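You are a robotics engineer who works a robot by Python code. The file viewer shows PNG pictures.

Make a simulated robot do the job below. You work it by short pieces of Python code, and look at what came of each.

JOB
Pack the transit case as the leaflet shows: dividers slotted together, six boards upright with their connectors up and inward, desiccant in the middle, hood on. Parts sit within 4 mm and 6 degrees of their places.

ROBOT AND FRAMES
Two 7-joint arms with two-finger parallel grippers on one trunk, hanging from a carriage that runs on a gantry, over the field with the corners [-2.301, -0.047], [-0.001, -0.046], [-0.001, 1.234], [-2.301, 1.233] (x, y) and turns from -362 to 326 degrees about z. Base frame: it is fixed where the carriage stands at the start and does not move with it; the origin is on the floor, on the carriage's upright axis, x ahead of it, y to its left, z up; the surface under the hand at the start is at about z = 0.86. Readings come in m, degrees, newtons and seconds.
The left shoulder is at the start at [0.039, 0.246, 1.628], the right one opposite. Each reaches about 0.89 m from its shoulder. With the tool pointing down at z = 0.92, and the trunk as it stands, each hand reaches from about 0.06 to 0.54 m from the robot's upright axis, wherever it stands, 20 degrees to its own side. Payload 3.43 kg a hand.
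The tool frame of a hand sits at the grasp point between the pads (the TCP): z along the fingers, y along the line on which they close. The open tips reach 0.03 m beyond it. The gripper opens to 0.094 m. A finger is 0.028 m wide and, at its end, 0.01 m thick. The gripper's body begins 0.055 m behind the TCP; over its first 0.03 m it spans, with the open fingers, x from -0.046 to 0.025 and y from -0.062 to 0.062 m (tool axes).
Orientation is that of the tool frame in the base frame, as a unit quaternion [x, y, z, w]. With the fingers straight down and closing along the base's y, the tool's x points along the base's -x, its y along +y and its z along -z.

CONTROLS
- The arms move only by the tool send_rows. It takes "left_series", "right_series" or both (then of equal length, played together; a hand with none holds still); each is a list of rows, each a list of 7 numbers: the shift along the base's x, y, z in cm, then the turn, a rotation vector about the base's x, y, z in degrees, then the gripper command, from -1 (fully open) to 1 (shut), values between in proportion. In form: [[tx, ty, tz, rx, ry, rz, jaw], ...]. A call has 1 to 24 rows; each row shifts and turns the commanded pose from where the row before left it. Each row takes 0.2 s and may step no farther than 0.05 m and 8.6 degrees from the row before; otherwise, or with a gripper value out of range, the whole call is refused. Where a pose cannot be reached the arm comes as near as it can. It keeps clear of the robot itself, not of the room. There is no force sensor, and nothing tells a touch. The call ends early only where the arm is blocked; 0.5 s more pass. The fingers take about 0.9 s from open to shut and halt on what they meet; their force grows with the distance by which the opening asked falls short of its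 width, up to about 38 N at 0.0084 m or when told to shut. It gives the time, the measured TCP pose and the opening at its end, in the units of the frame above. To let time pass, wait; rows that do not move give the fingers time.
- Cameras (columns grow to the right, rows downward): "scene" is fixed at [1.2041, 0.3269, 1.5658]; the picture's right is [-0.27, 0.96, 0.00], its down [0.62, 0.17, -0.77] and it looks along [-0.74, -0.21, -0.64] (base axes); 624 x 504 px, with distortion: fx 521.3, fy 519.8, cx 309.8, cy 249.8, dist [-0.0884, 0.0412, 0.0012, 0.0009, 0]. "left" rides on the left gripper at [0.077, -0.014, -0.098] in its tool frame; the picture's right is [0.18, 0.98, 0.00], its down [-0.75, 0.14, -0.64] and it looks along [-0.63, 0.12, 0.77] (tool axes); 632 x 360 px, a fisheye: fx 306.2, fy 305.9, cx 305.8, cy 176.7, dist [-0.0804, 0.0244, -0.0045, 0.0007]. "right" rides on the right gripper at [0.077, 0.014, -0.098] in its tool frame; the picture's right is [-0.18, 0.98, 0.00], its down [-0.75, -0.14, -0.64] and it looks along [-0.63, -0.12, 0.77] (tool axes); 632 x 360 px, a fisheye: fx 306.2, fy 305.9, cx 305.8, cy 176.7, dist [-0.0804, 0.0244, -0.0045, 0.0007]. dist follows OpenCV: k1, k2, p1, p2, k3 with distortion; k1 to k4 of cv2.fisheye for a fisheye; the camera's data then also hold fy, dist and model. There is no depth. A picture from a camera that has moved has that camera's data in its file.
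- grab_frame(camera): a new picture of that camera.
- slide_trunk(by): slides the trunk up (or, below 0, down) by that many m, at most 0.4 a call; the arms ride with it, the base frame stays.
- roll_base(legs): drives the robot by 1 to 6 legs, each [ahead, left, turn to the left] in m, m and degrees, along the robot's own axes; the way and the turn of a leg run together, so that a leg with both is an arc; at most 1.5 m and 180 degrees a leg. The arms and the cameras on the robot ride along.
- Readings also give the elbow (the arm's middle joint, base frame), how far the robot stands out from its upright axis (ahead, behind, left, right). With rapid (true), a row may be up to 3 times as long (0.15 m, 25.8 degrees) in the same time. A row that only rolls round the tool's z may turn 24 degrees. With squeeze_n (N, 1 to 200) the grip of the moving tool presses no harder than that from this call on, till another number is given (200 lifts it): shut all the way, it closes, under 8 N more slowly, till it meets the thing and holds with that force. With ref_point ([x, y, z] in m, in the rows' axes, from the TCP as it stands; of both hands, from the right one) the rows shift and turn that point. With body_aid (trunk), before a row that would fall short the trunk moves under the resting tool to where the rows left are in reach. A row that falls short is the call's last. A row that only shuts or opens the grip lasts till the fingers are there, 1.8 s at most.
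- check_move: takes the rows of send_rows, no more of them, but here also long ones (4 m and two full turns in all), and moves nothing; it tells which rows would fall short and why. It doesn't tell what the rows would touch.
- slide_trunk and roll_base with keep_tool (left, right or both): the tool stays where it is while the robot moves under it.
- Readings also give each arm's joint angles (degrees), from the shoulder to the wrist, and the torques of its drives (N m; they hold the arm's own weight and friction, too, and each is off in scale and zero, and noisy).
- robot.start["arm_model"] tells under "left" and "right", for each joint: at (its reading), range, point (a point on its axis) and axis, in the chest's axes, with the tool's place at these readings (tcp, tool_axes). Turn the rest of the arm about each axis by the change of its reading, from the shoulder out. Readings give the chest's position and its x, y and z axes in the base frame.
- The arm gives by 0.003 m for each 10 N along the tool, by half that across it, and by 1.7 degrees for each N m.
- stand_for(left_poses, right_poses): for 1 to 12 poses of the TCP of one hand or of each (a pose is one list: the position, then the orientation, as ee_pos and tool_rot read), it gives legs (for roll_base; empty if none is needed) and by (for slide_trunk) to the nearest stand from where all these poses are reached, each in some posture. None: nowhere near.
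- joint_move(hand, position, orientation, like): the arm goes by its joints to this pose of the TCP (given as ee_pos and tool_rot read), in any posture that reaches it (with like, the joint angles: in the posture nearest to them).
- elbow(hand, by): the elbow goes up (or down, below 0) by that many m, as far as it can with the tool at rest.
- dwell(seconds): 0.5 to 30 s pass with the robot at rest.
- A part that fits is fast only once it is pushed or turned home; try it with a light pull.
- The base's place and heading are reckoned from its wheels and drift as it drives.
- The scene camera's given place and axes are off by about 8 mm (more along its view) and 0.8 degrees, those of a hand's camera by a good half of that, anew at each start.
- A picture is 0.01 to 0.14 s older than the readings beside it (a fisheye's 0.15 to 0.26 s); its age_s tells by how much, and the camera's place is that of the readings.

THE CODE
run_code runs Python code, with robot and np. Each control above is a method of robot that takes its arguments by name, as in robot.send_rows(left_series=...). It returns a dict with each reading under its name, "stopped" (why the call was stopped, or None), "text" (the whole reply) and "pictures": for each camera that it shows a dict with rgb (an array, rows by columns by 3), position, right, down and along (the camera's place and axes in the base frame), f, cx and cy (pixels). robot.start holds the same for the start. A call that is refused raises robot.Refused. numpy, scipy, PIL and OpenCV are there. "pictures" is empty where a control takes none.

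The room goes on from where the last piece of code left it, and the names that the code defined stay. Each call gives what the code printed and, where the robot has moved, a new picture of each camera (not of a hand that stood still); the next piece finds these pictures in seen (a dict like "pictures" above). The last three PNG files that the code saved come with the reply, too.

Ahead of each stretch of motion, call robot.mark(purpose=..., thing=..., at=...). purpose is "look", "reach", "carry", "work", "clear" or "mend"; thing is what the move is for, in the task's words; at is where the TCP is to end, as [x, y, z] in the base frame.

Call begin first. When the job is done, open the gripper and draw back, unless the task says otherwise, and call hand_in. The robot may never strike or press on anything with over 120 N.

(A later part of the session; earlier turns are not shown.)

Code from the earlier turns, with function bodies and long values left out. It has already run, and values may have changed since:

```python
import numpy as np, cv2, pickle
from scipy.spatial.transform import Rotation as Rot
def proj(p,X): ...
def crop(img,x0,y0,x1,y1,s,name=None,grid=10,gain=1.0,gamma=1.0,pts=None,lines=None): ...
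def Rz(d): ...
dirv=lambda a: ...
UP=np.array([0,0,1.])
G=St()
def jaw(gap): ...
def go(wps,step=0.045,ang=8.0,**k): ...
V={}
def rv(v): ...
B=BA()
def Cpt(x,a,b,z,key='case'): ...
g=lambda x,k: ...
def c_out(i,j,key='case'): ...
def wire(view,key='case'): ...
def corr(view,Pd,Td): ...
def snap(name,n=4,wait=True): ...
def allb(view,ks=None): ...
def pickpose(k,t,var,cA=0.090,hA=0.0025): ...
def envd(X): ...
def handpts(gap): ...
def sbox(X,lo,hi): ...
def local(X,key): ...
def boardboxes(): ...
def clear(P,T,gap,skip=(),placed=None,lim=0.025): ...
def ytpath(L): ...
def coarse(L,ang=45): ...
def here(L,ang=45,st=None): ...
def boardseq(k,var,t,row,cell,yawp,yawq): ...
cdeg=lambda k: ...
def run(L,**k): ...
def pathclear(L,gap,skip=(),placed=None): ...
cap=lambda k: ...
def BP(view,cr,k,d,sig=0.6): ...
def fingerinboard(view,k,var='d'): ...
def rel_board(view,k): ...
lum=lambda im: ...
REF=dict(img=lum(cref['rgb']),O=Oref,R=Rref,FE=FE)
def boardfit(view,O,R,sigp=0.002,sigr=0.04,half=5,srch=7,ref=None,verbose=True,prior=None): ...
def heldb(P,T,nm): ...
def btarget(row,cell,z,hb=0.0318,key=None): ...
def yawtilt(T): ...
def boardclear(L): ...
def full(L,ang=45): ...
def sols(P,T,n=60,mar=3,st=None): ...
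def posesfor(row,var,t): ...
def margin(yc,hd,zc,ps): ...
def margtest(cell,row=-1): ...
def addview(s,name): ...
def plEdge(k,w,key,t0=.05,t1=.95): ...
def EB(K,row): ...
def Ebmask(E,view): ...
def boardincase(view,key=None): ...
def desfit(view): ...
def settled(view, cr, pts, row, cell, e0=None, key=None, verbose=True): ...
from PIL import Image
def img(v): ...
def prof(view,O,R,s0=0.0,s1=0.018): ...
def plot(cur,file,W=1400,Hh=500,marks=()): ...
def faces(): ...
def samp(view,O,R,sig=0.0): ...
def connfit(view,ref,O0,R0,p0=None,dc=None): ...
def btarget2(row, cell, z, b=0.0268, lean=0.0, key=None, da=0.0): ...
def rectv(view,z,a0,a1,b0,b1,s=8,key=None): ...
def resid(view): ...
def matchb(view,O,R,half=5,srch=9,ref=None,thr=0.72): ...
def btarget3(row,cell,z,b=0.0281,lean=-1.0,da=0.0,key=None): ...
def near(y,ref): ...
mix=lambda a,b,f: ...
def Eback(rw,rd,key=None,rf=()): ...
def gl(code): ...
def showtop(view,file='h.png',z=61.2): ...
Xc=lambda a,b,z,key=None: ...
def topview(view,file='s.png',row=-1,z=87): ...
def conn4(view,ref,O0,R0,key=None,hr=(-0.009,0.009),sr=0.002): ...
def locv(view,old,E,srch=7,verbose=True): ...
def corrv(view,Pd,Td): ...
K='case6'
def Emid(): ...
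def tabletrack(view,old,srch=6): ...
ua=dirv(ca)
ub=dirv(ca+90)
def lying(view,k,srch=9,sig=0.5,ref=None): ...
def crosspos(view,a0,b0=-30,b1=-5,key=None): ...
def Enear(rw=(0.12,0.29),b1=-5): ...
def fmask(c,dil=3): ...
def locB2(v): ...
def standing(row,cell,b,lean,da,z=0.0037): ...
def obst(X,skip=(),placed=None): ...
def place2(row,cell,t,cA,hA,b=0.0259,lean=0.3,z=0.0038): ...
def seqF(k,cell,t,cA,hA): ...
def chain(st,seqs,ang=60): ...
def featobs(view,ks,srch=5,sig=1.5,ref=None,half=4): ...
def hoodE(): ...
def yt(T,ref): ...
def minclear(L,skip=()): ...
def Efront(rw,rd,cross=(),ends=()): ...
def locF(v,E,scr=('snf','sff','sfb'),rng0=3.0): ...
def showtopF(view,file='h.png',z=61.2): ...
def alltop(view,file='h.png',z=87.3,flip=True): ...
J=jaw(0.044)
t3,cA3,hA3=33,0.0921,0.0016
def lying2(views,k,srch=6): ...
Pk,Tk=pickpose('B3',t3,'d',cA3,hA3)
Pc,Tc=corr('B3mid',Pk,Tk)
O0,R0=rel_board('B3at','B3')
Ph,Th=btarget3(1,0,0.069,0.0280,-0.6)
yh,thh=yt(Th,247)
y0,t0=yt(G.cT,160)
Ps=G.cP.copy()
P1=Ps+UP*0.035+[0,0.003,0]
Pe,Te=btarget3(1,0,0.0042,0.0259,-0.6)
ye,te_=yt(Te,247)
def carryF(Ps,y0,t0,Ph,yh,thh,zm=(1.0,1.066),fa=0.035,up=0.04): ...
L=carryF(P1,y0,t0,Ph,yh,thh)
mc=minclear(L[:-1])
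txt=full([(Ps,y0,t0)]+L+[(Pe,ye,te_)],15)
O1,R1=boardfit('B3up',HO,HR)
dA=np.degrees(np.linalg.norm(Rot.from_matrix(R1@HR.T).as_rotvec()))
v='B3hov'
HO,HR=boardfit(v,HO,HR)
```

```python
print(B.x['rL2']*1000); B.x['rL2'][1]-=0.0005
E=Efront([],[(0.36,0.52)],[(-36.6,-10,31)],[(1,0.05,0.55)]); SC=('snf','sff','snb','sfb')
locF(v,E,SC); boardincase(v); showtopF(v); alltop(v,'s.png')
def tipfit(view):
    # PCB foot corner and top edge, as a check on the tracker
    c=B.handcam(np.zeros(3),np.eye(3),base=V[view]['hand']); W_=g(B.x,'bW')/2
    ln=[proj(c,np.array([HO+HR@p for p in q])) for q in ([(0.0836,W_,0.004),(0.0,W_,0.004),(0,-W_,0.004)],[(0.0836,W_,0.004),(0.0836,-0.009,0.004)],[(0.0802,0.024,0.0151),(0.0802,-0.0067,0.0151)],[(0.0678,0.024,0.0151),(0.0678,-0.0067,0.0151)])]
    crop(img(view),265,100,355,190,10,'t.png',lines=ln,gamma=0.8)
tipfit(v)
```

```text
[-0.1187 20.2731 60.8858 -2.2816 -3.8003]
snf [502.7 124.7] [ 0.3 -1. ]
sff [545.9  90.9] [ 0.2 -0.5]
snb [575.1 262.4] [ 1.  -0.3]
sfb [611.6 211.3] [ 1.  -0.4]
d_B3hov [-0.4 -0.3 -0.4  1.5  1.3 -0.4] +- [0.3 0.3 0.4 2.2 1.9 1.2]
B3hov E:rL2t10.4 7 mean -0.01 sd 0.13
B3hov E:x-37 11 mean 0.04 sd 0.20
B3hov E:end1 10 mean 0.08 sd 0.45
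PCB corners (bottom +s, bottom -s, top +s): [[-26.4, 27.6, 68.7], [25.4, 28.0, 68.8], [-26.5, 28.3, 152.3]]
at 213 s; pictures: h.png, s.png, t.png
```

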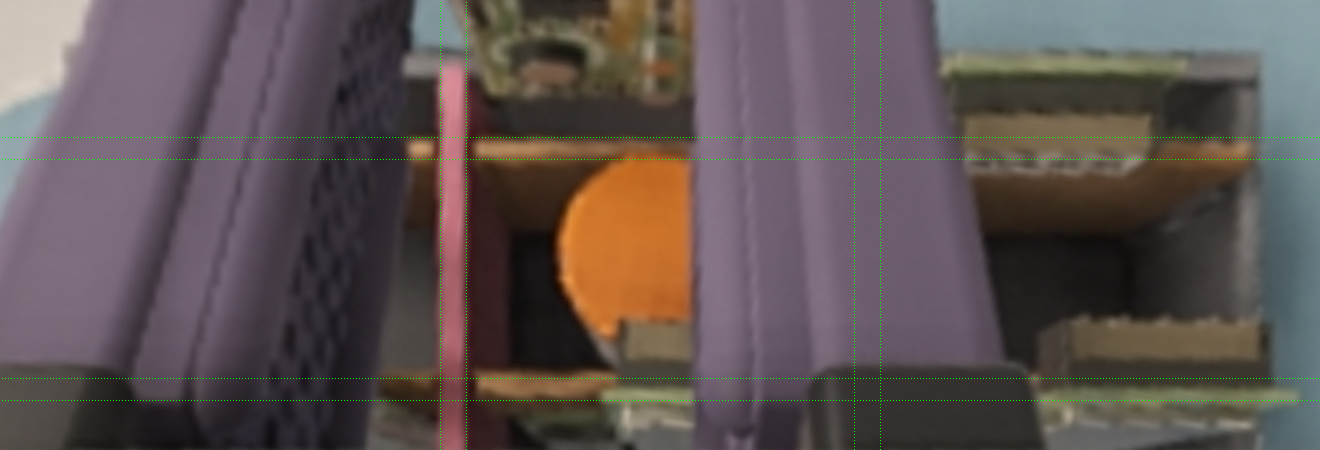

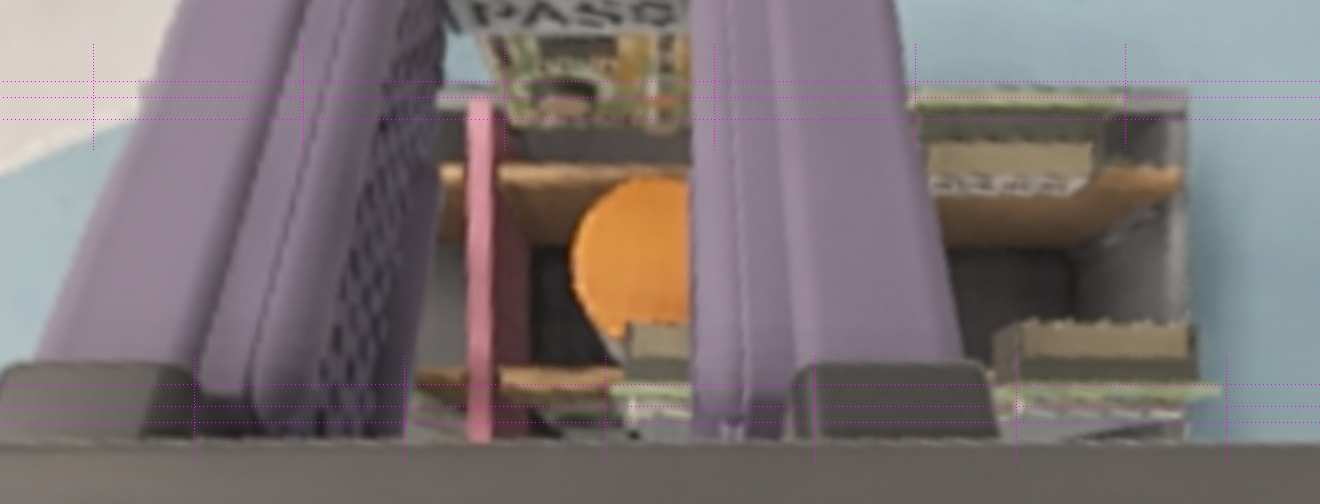

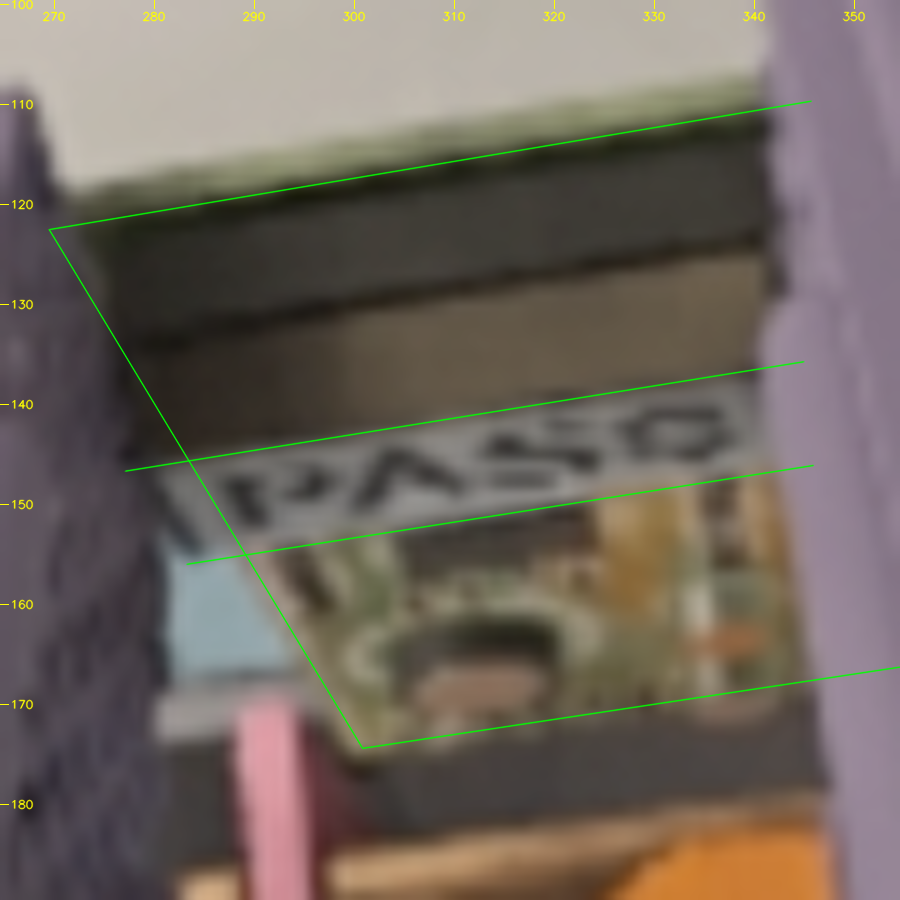

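```python
O5h,R5h=boardfit('B5hov',*rel_board('B5at2','B5b'))
REF5=dict(FE=list(REF['FE']),O=O5h,R=R5h,img=lum(B.handcam(np.zeros(3),np.eye(3),base=V['B5hov']['hand'])['rgb']))
Aof=lambda O,R:np.round(R.T@(np.array([0.0136,0,0.0296])-O)*1000,1)
print('B5',Aof(O5h,R5h),np.round(np.degrees(np.arctan2(-R5h[2,0],R5h[0,0])),2))
for nm,(v_,rf) in {'ref5':('B3hov',REF5),'ref':('B3hov',REF),'up':('B3up',REF),'at':('B3at',REF),'grip':('B3grip',REF)}.items():
    O,R=boardfit(v_,HO,HR,ref=rf,sigp=0.004); print('   ',nm,Aof(O,R),np.round(np.degrees(np.arctan2(-R[2,0],R[0,0])),2))
O,R=rel_board('B3at','B3'); print('flat',Aof(O,R),np.round(np.degrees(np.arctan2(-R[2,0],R[0,0])),2))
c_=B.handcam(np.zeros(3),np.eye(3),base=V['B3at']['hand']); REF3=dict(FE=list(REF['FE']),O=O,R=R,img=lum(c_['rgb']))
for v_ in ('B3grip','B3up'):
    O1,R1=boardfit(v_,O,R,ref=REF3,sigp=0.004); print('   ',v_,Aof(O1,R1),np.round(np.degrees(np.arctan2(-R1[2,0],R1[0,0])),2))
```

```text
B5hov n 8 ncc 0.89 rms px 0.21 shift mm [-0.3 -0.4  0.3] deg [-0.19  0.56  0.09]
B5 [90.6  8.4  2.2] 29.49
B3hov n 12 ncc 0.88 rms px 0.67 shift mm [ 0.2 -0.1  0. ] deg [-0.6   0.35 -0.23]
    ref5 [93.4  8.5  2.2] 32.91
B3hov n 8 ncc 0.85 rms px 0.60 shift mm [ 0.3 -0.   0.1] deg [ 0.09 -0.02 -0.14]
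    ref [93.2  8.3  2. ] 33.28
B3up n 10 ncc 0.86 rms px 0.49 shift mm [-0.6  0.1 -0.2] deg [-0.4   0.36 -0.16]
    up [94.2  8.3  2.5] 32.9
B3at n 10 ncc 0.84 rms px 0.33 shift mm [ 1.3 -0.5  0.4] deg [-0.55 -0.02 -0.59]
    at [92.1  9.   1.8] 33.29
B3grip n 10 ncc 0.86 rms px 0.49 shift mm [-0.3  0.  -0. ] deg [-0.37  0.39 -0.28]
    grip [93.8  8.4  2.3] 32.88
flat [92.1  9.   1.8] 33.11
B3grip n 12 ncc 0.90 rms px 0.25 shift mm [ 0.7 -0.1  0.4] deg [0.16 0.01 0.06]
    B3grip [91.4  9.   1.4] 33.1
B3up n 11 ncc 0.91 rms px 0.24 shift mm [ 0.9 -0.   0.5] deg [ 0.06 -0.05  0.21]
    B3up [91.2  8.9  1.3] 33.16
at 213 s; pictures: none, as the robot has not moved
```

```python
HR=R@rv([0.001,np.radians(-0.05),np.radians(0.25)]); HO=np.array([0.0136,0,0.0296])-HR@np.array([0.0922,0.0087,0.00175])
boardincase('B3hov')
W=[corr('B3hov',*btarget3(1,0,z,b,l)) for z,b,l in ((0.056,0.0278,-0.6),(0.022,0.0276,-0.6),(0.0105,0.0268,-0.6))]
go([(W[0][0],W[0][1],1.0,0.012),(W[1][0],W[1][1],1.0,0.012),(W[2][0],W[2][1],1.0,0.006)])
v='B3low'; snap(v); E=Efront([],[(0.03,0.14),(0.38,0.52)],[(36.7,-10,12)],[(1,0.05,0.55),(-1,0.1,0.6)]); SC=('snf','sff','snb'); locF(v,E,SC); boardincase(v); _=conn4(v,'B3hov',HO,HR,hr=(-0.002,0.002))
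alltop(v,'s.png'); crop(img(v),140,90,540,280,3.3,'h.png',grid=20,lines=wire(v,K))
```

```text
PCB corners (bottom +s, bottom -s, top +s): [[-26.6, 27.2, 70.1], [25.3, 27.3, 69.9], [-26.1, 28.0, 153.7]]
t 215.0 stopped None P [0.4605 0.1536 0.966 ] err mm [-0.8  1.2 -1.8] deg [ 0.08 -0.01  0.14] gap 0.0301 q [ -35.6   53.7  -62.9   79.7   67.8   -0.1 -113. ] elbow [0.4598, -0.0349, 1.3809] tau [-8.28, 10.23, 0.57, 1.37, 1.58, 0.27, 0.01]
snf [526.4  99.4] [ 0.4 -0.2]
sff [567.5  67.1] [0.2 0.3]
snb [608.1 260.4] [6.7 2.7]
d_B3low [ 1.4  0.6 -1.7  1.8  0.5  2.1] +- [0.5 0.2 0.7 2.4 2.  1.2]
B3low E:rL2t10.0 7 mean -0.27 sd 0.10
B3low E:rL2t10.4 9 mean 0.41 sd 0.61
B3low E:end1 13 mean -0.03 sd 0.12
PCB corners (bottom +s, bottom -s, top +s): [[-25.0, 29.3, 8.4], [26.9, 29.6, 8.4], [-25.1, 29.7, 91.9]]
B3low shift [ 0.07 -0.    0.04] deg [-0.13  0.22] rms 0.27 foot [ 0.9 29.1  8.4] top [ 0.8 29.8 92. ] lean(in) -0.5
at 216 s; pictures: scene, right, s.png, h.png
```

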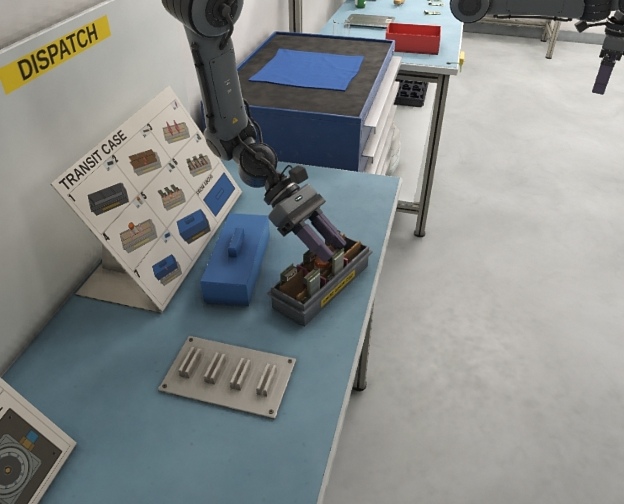

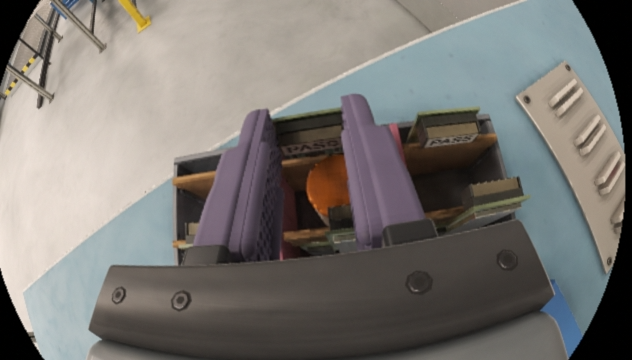

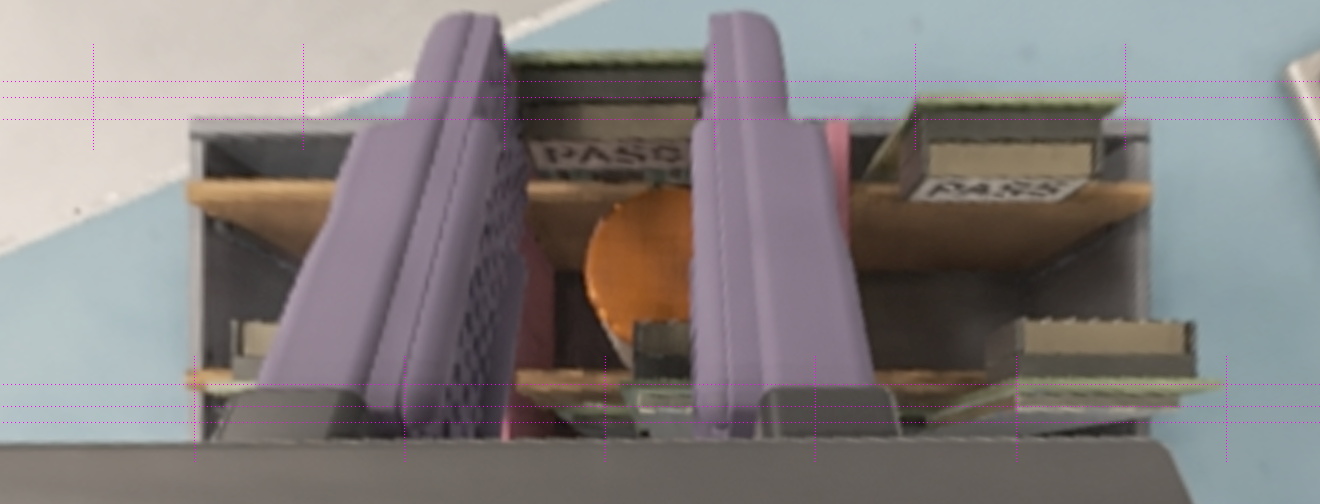

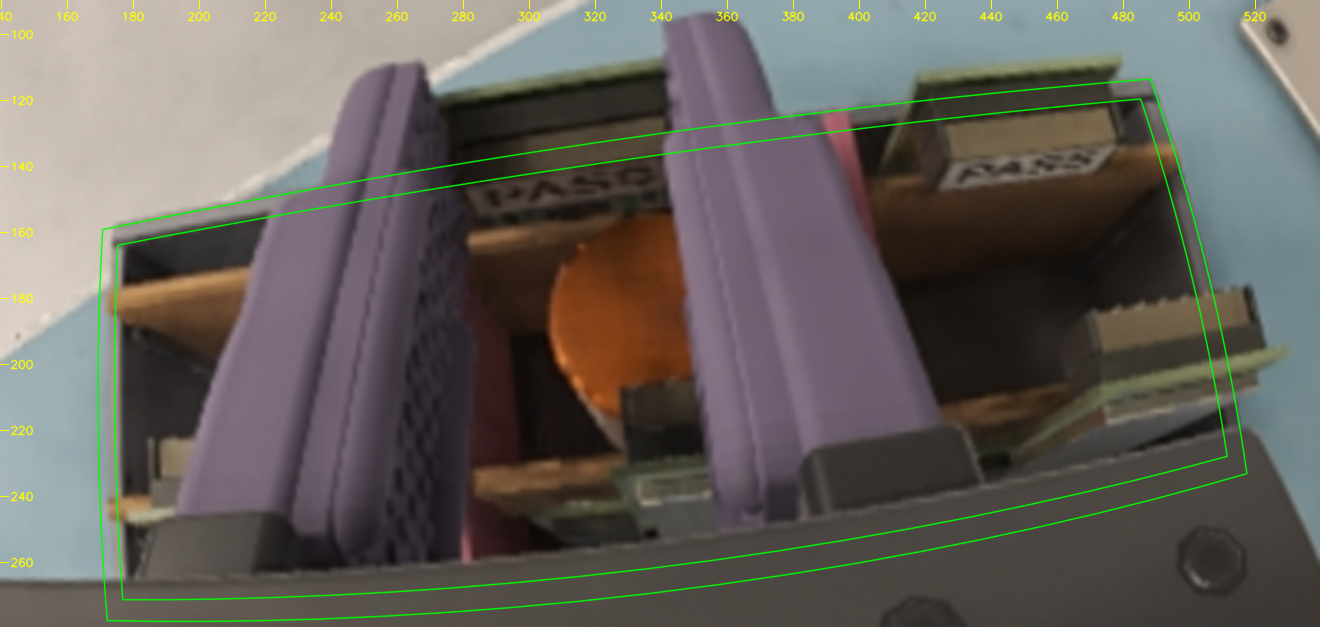

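```python
SC=('snf','sff'); B.x['d_'+v][:]=0
E=Efront([],[(0.03,0.14),(0.38,0.48)],[(36.7,15,31)],[(1,0.05,0.55),(-1,0.05,0.7)]); E[-1][3].update({'ch':'lum'}); E.append(('fo',c_out(-1,1,K),c_out(1,1,K),{'t0':0.02,'t1':0.2}))
locF(v,E,SC); boardincase(v); alltop(v,'s.png'); crop(img(v),140,90,540,280,3.3,'h.png',grid=20,lines=wire(v,K))
```

```text
snf [526.4  99.4] [ 0.4 -0.2]
sff [567.5  67.1] [0.2 0.3]
d_B3low [-0.   0.4  0.3 -3.   1.9  3.1] +- [0.2 0.2 0.2 2.3 1.5 1.2]
B3low E:rL2t10.0 7 mean 0.13 sd 0.05
B3low E:rL2t10.4 8 mean 0.56 sd 0.20
B3low E:x37 6 mean -0.17 sd 0.07
B3low E:end1 12 mean -0.16 sd 0.17
B3low E:end-1 8 mean -0.14 sd 0.35
B3low E:fo 8 mean -0.75 sd 0.11
PCB corners (bottom +s, bottom -s, top +s): [[-26.2, 28.2, 10.3], [25.7, 28.5, 10.3], [-26.3, 29.0, 93.8]]
at 216 s; pictures: s.png, h.png
```

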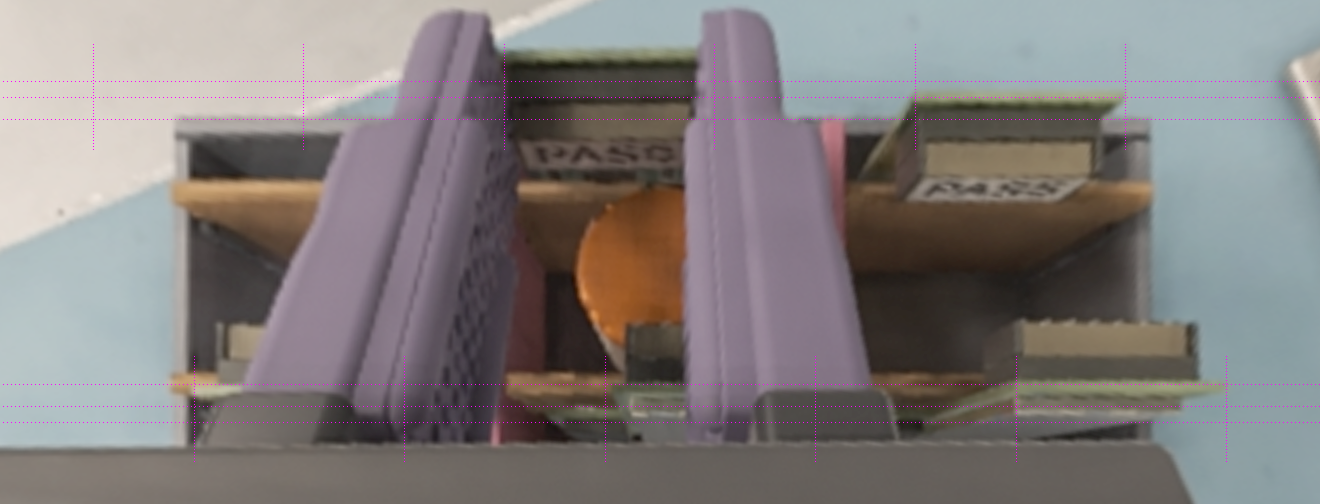

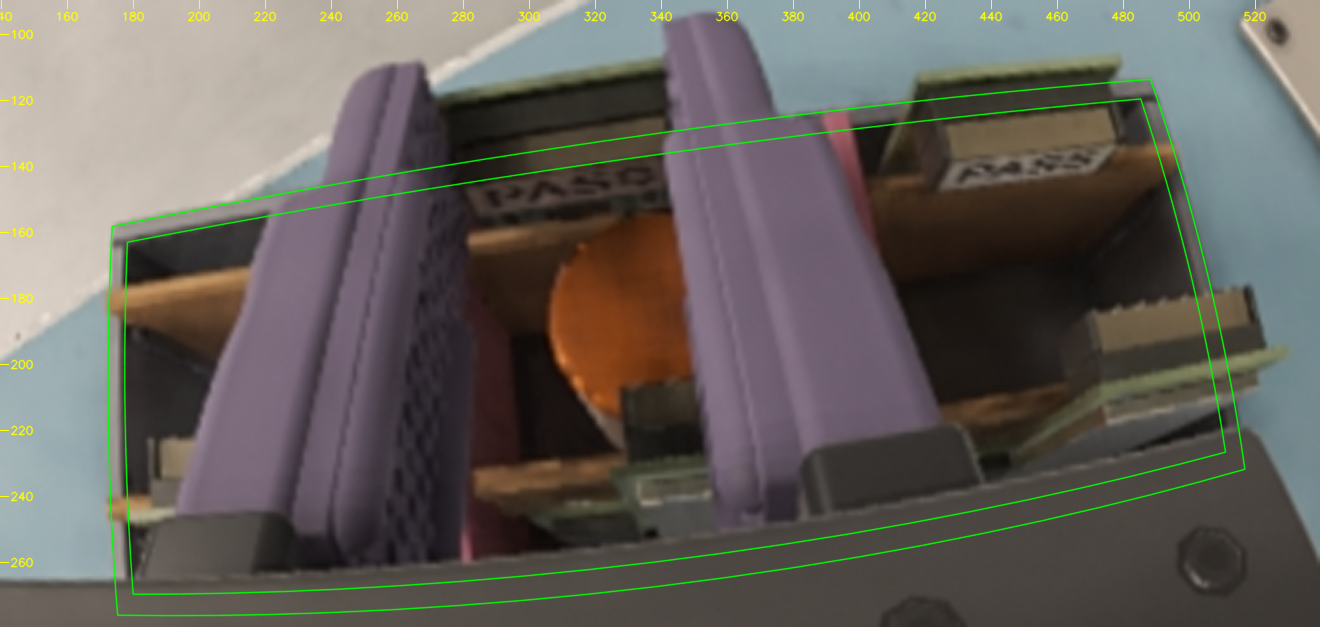

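```python
Pc,Tc=corr('B3low',*btarget3(1,0,0.0040,0.0257,-0.3)); print(np.round(np.array([ua,ub,UP])@(Pc-G.cP)*1000,1))
go([(mix(G.cP,Pc,0.75)+UP*0.0015,Tc,1.0),(Pc,Tc,1.0)])
v='B3home'; snap(v); locF(v,E,SC); boardincase(v); _=conn4(v,'B3low',HO,HR,hr=(-0.002,0.002)); alltop(v)
```

```text
[ 0.2 -3.  -6.4]
t 216.3 stopped None P [0.459  0.1505 0.9609] err mm [-1.4  1.  -0.5] deg [-0.12 -0.08 -0.09] gap 0.0301 q [ -35.5   52.5  -62.7   78.3   67.8    0.1 -112.6] elbow [0.4543, -0.0353, 1.3826] tau [-8.59, 9.83, 0.44, 0.76, 1.77, 0.34, 0.03]
snf [527.   91.3] [0.3 0.8]
sff [567.5  59.6] [0.  1.3]
d_B3home [-0.   0.6  0.9 -0.6  0.4  1.3] +- [0.2 0.2 0.2 2.3 1.4 1.2]
B3home E:rL2t10.0 7 mean 0.39 sd 0.17
B3home E:x37 6 mean -0.06 sd 0.11
B3home E:end1 13 mean -0.02 sd 0.19
B3home E:end-1 7 mean -0.09 sd 0.32
B3home E:fo 10 mean -0.44 sd 0.36
PCB corners (bottom +s, bottom -s, top +s): [[-26.2, 25.4, 4.8], [25.7, 25.2, 4.8], [-26.3, 26.1, 88.4]]
B3home shift [ 0.07 -0.02  0.05] deg [-0.15  0.29] rms 0.20 foot [-0.2 24.8  4.9] top [-0.3 25.9 88.4] lean(in) -0.7
at 217 s; pictures: scene, right, h.png
```

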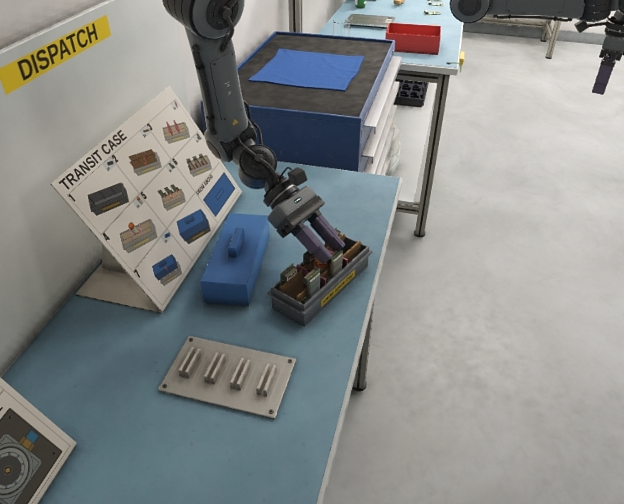

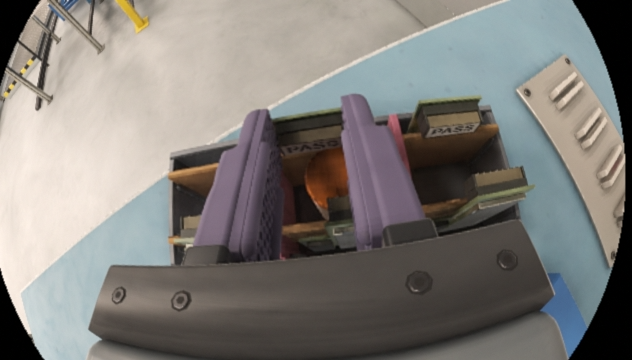

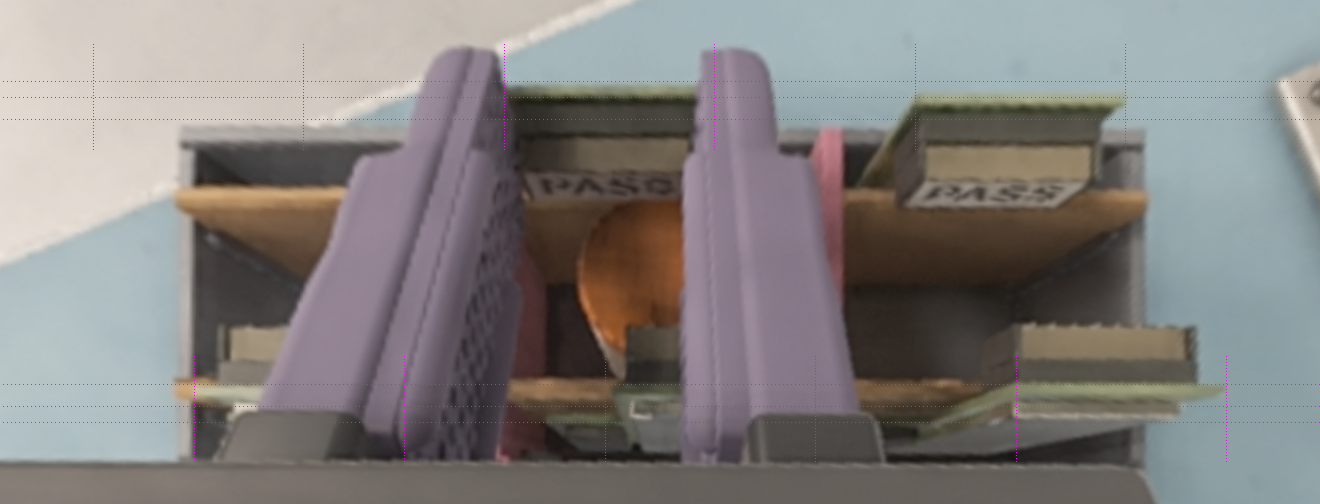

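```python
robot.mark(purpose='clear',thing='board (middle cell of the front row)',at=[float(v_) for v_ in G.cP+UP*0.03])
go([(G.cP,G.cT,jaw(0.040))])
v='B3rel'; snap(v); locF(v,E,SC); _=conn4(v,'B3home',HO,HR); alltop(v)
```

```text
t 217.5 stopped None P [0.459  0.1504 0.9609] err mm [-1.4  0.9 -0.5] deg [-0.29 -0.01 -0.16] gap 0.0399 q [ -35.5   52.5  -62.8   78.4   67.8    0.1 -112.6] elbow [0.4543, -0.0353, 1.3826] tau [-8.76, 9.61, 0.32, 1.19, 1.68, 0.39, -0.03]
snf [526.7  91.2] [0.6 0.8]
sff [567.1  59.5] [0.4 1.3]
d_B3rel [-0.3  0.6  0.9 -0.8  0.4  2.2] +- [0.2 0.2 0.2 2.5 1.8 1.3]
B3rel E:rL2t10.0 6 mean 0.33 sd 0.12
B3rel E:end1 13 mean 0.06 sd 0.26
B3rel E:end-1 6 mean -0.06 sd 0.29
B3rel E:fo 10 mean -0.37 sd 0.29
B3rel shift [-0.22 -0.37  1.4 ] deg [ 0.14 -1.2 ] rms 0.58 foot [-0.  25.4  4.7] top [-0.2 24.3 88.3] lean(in) 0.8
at 218 s; pictures: scene, right, h.png
```

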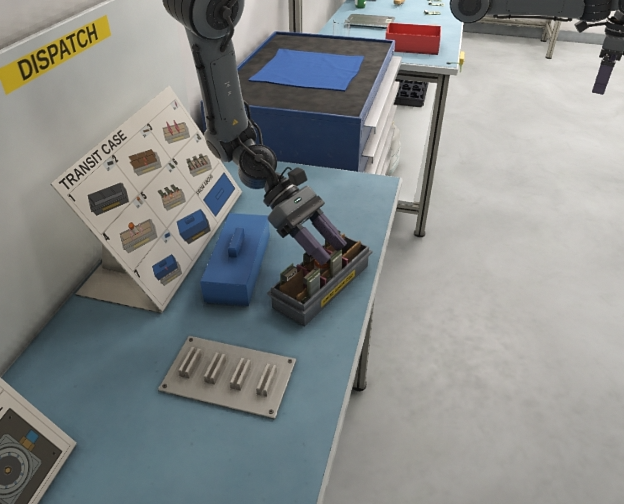

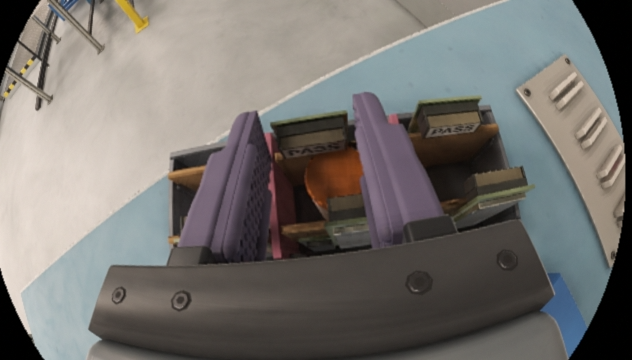

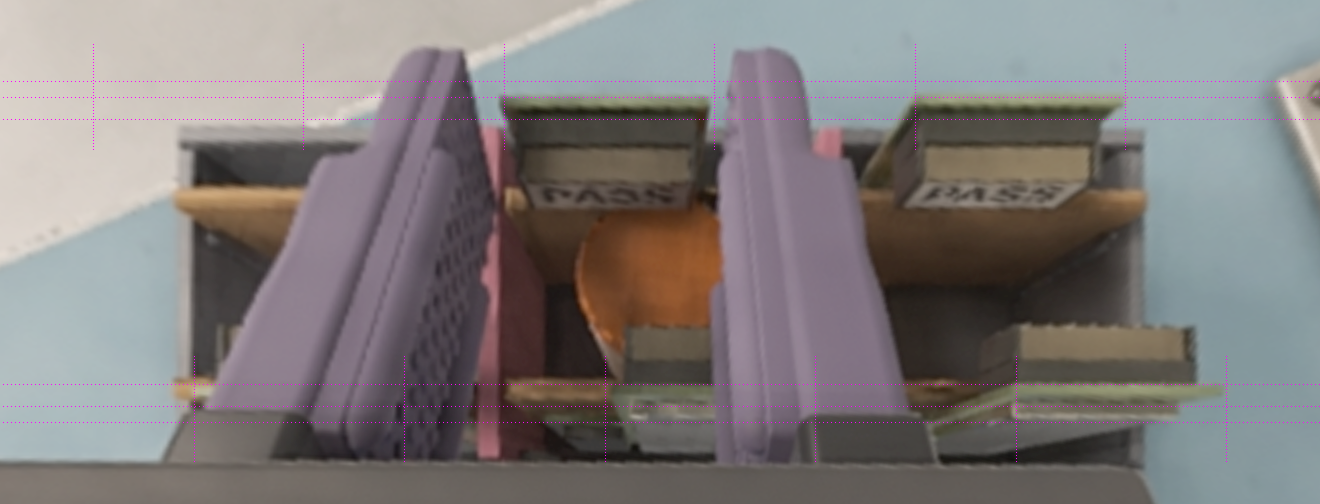

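```python
G.placed.append((1,0)); G.hold=None; G.pl[(1,0)]=(0.0255,0.8,-0.0002)
la=np.array([-0.119,0.86]); lv=np.array([-0.156,0.255]); lv=lv/np.linalg.norm(lv)
def lfl(x,s,n=0.002): return np.r_[x,la+lv*s+np.array([lv[1],-lv[0]])*n]
edges_=[np.linspace(lfl(0.196,0),lfl(0.196,0.3),60),np.linspace(lfl(0.196,0),lfl(0.62,0),80)]
ims=[]
for v_ in ('B3pre','B2at'):
    crop(img(v_),0,0,632,360,2,'h.png',grid=50,lines=[proj(B.cam(v_),e) for e in edges_]); ims.append(np.array(Image.open('h.png')))
Image.fromarray(np.vstack(ims)).save('h.png')
t1,cA1,hA1=33,0.0920,0.0015; Pk,Tk=pickpose('B1',t1,'d',cA1,hA1); y1=near(cdeg('B1')+180,150); y0,t0=yt(G.cT,247); Ps=G.cP.copy(); pre=Pk+UP*0.04; J=jaw(0.044)
L=[(Ps,y0,t0),(Ps+UP*0.008,y0,t0,jaw(0.040),0.01),(Ps+UP*0.03,y0,t0,J,0.025),(np.r_[mix(Ps,pre,0.14)[:2],1.015],mix(y0,y1,0.1),mix(t0,t1,0.12),J),(np.r_[mix(Ps,pre,0.7)[:2],1.0],mix(y0,y1,0.8),mix(t0,t1,0.75),J),(pre+UP*0.02+[0.003,0.003,0],y1,t1,J),(pre,y1,t1,J)]
print(len(ytpath(L)),pathclear(L[:3],0.044),'|',pathclear(L[2:],0.044),'|',pathclear([(pre,y1,t1),(Pk,y1,t1)],0.044),full(L+[(Pk,y1,t1)],15))
```

```text
18 tip/p10:6 fin/p-10:11 fin/p-1-1:11 tip/p-10:11 tip/des:12 tip/p-1-1:12 tip/p11:19 tip/case:19 |  | tip/table:1 tip/B1:5 rai/leaflet:7 bod/leaflet:15 fin/leaflet:16 fin/B1:17 fin/table:18 every row is in reach
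at 218 s; pictures: scene, h.png
```

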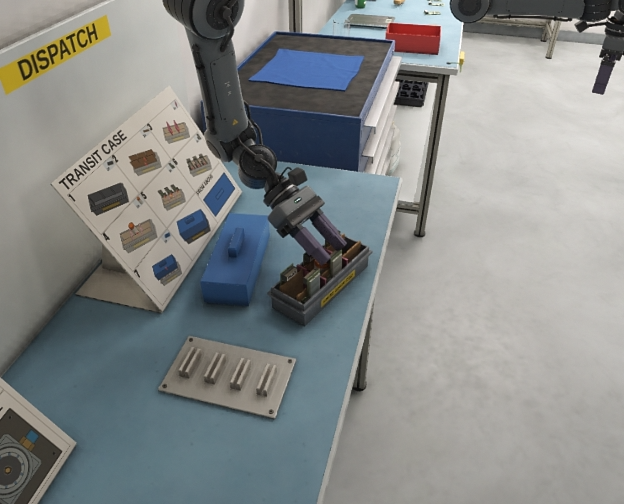

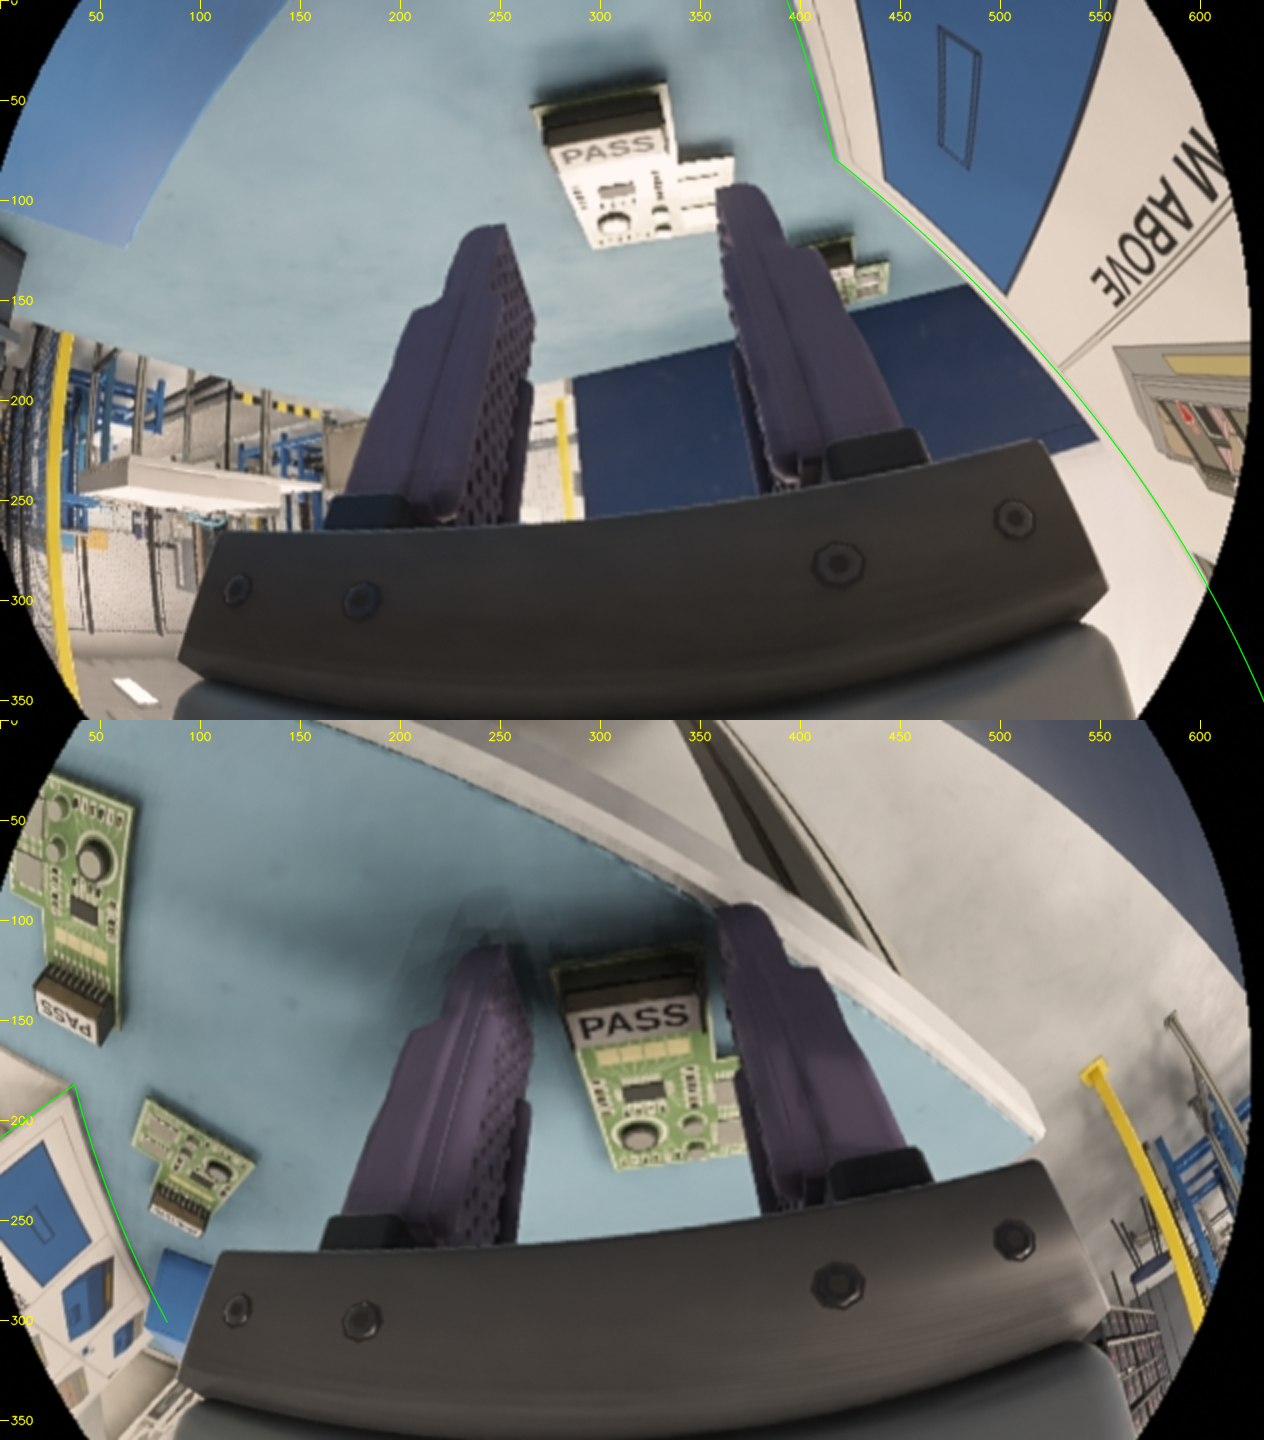

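```python
robot.mark(purpose='reach',thing='board',at=[float(v_) for v_ in Pk])
run(L)
snap('B1pre'); lying('B1pre','B1'); fingerinboard('B1pre','B1'); _=boardfit('B1pre',*rel_board('B1pre','B1')); print(np.round((V['B1pre']['P']-V['B1pre']['cP'])*1000,1))
Pk,Tk=pickpose('B1',t1,'d',cA1,hA1); print(pathclear([(Pk+UP*0.04,*yawtilt(Tk)),(Pk,*yawtilt(Tk))],0.044))
crop(img('B1pre'),200,0,632,300,3,'h.png',grid=20,lines=allb('B1pre',['B1'])+[proj(B.cam('B1pre'),e) for e in (edges_[0][:25],edges_[1][:10])])
```

```text
t 222.1 stopped None P [ 0.152  -0.0973  0.9333] err mm [-1.4  1.3 -0.3] deg [-0.12  0.25 -0.01] gap 0.0439 q [-45.3  51.5 -63.6  89.2   3.4   0.  -38.5] elbow [0.4432, -0.0662, 1.4017] tau [-13.55, 7.05, -4.09, 3.2, -1.09, 0.38, 0.01]
B1pre n 10 rms 0.19 B1 [  54.1 -105.3] -2.71 d [ 0.   0.  -0.1  0.2 -0.6 -0. ]
A [93.4 12.4 41. ] B [70.6 11.7 55.8] closing axis [ 0.0326 -0.9995  0.0053] tip face over PCB end 43.4
B1pre n 11 ncc 0.91 rms px 0.48 shift mm [-0.2  0.  -0.2] deg [-0.18  0.09  0.03]
[-1.1  1.7 -0.2]
tip/table:1 rai/leaflet:4 tip/B1:5 bod/leaflet:11 fin/leaflet:15 cam/leaflet:16 fin/B1:17 fin/table:18
at 223 s; pictures: scene, right, h.png
```

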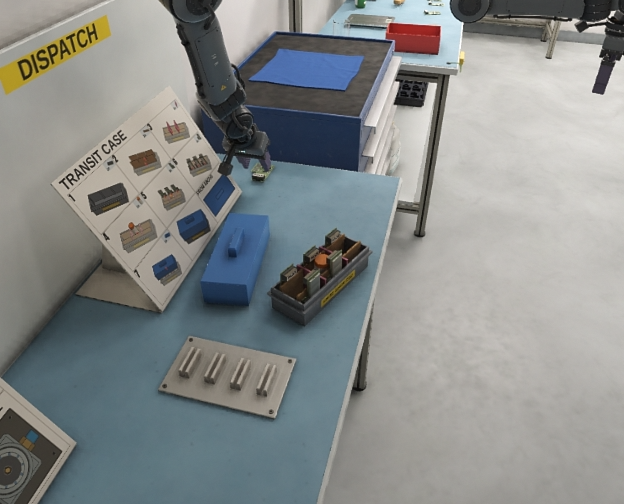

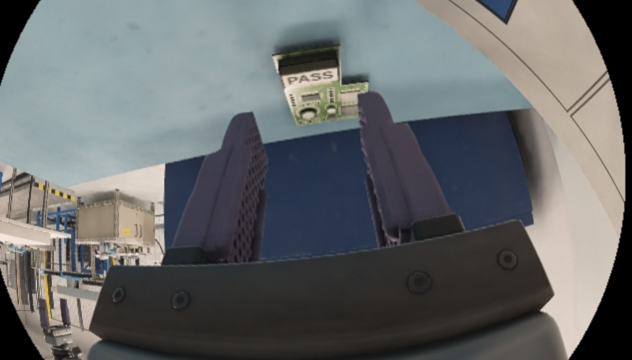

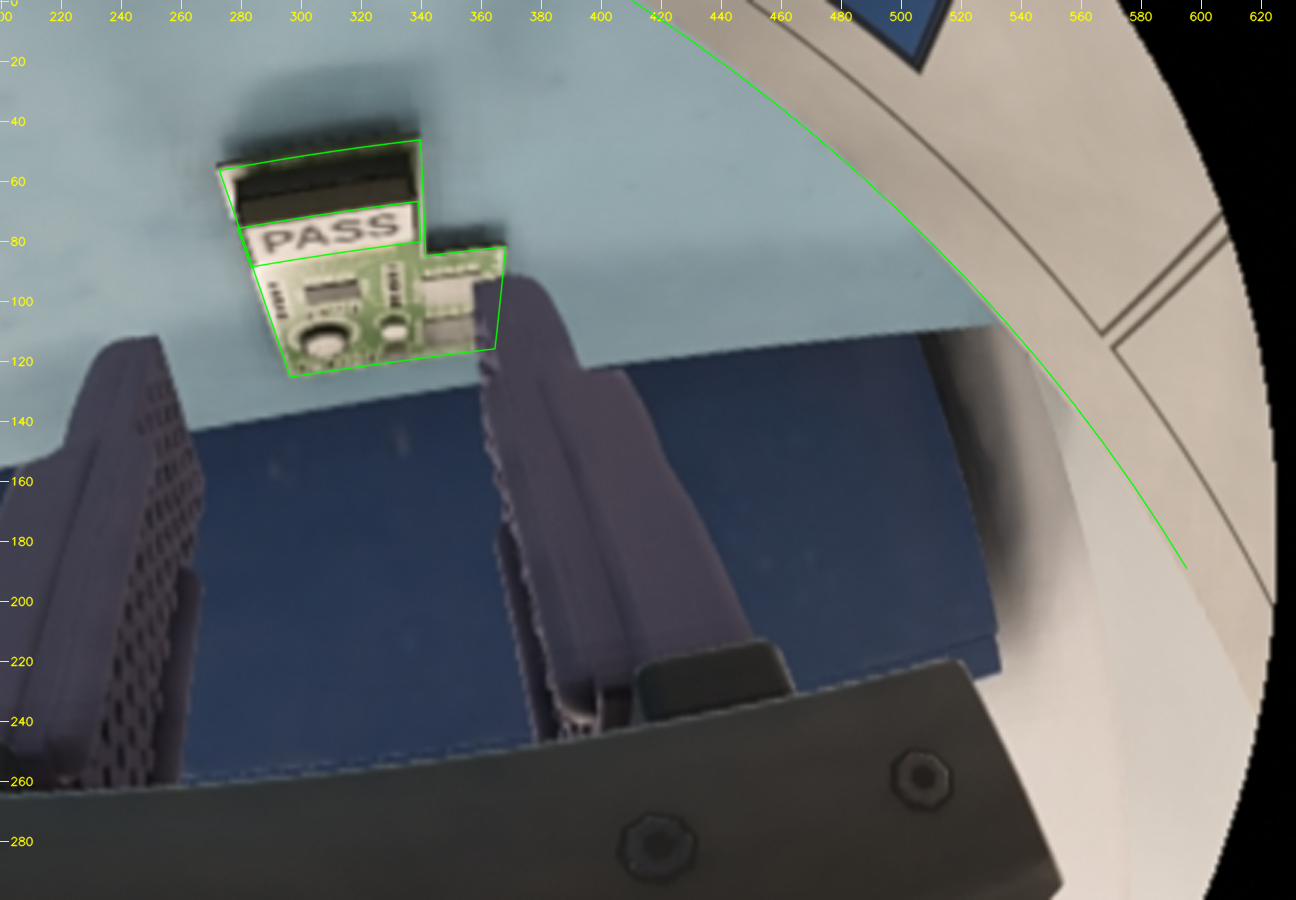

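```python
def pk1():
    Pk,Tk=pickpose('B1',t1,'d',cA1,hA1); pv=Cpt(B.x,0.076,0.0087,0,'B1'); dR=Rz(1.5); return pv+dR@(Pk-pv)+dirv(cdeg('B1')+90)*0.001,dR@Tk
Pk,Tk=pk1(); print(pathclear([(Pk+UP*0.04,*yawtilt(Tk)),(Pk,*yawtilt(Tk))],0.044))
Pc,Tc=corr('B1pre',Pk,Tk)
go([(Pc+UP*0.024+[0,0.0008,0],Tc,J,0.03),(Pc+UP*0.008+[0,0.0008,0],Tc,J,0.03)])
snap('B1mid'); lying2(['B1pre','B1mid'],'B1')
Pk,Tk=pk1(); Pc,Tc=corr('B1mid',Pk,Tk); print(np.round((Pc-G.cP)*1000,1),pathclear([(Pk+UP*0.01,*yawtilt(Tk)),(Pk,*yawtilt(Tk))],0.044)); assert np.abs((Pc-G.cP)[:2]).max()<0.005 and -0.012<(Pc-G.cP)[2]<-0.004
go([(mix(G.cP,Pc,0.8)+UP*0.001,Tc,J),(Pc,Tc,J)])
snap('B1at'); lying2(['B1pre','B1mid','B1at'],'B1')
crop(img('B1at'),220,60,420,220,5,'h.png',lines=allb('B1at',['B1']))
```

```text
tip/table:1 tip/B1:4 rai/leaflet:6 bod/leaflet:13 fin/leaflet:16 fin/B1:17 fin/table:18
t 223.4 stopped None P [ 0.1515 -0.0989  0.9034] err mm [-0.4  1.3  1.3] deg [-0.07  0.4  -0.1 ] gap 0.0439 q [-42.6  47.  -63.8  81.4   1.9   3.5 -38.7] elbow [0.4212, -0.0703, 1.3813] tau [-14.14, 6.6, -3.27, 2.26, -0.97, 0.39, 0.09]
B1mid n 11 rms 0.19 B1 [  54.6 -105.9] -2.54 d [-0.   0.  -0.1  0.2  0.  -0. ]
A [92.2 10.6 10.5] B [69.5 10.  25.4] closing axis [ 0.0229 -0.9997 -0.0046] tip face over PCB end 12.2
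B1mid n 11 ncc 0.91 rms px 0.17 shift mm [ 0.5 -0.   0.3] deg [-0.22 -0.09  0.06]
A by tracker [91.7 10.6 10.2] err [-0.3  1.7  1.5]
[-0.4 -0.3 -9. ] tip/table:1 tip/B1:4 rai/leaflet:6 bod/leaflet:13 fin/leaflet:16 fin/B1:17 fin/table:18
t 224.6 stopped None P [ 0.1505 -0.1005  0.8925] err mm [-1.   0.1 -0.6] deg [-0.14  0.04 -0.2 ] gap 0.0439 q [-41.8  45.7 -63.7  79.4   1.5   3.4 -38.7] elbow [0.4184, -0.0674, 1.3735] tau [-13.36, 6.43, -3.57, 2.43, -1.05, 0.34, 0.07]
B1at n 11 rms 0.23 B1 [  54.3 -106.1] -2.58 d [ 0.   0.   0.5  0.3 -0.3 -0. ]
A [91.6 10.   0.6] B [68.7  9.4 15.3] closing axis [ 0.024  -0.9997  0.0012] tip face over PCB end 1.8
B1at n 11 ncc 0.86 rms px 0.25 shift mm [-0.4  0.  -0.2] deg [-0.19  0.07  0.03]
A by tracker [92.  10.   0.8] err [-1.1  0.3 -0.5]
at 225 s; pictures: scene, right, h.png
```

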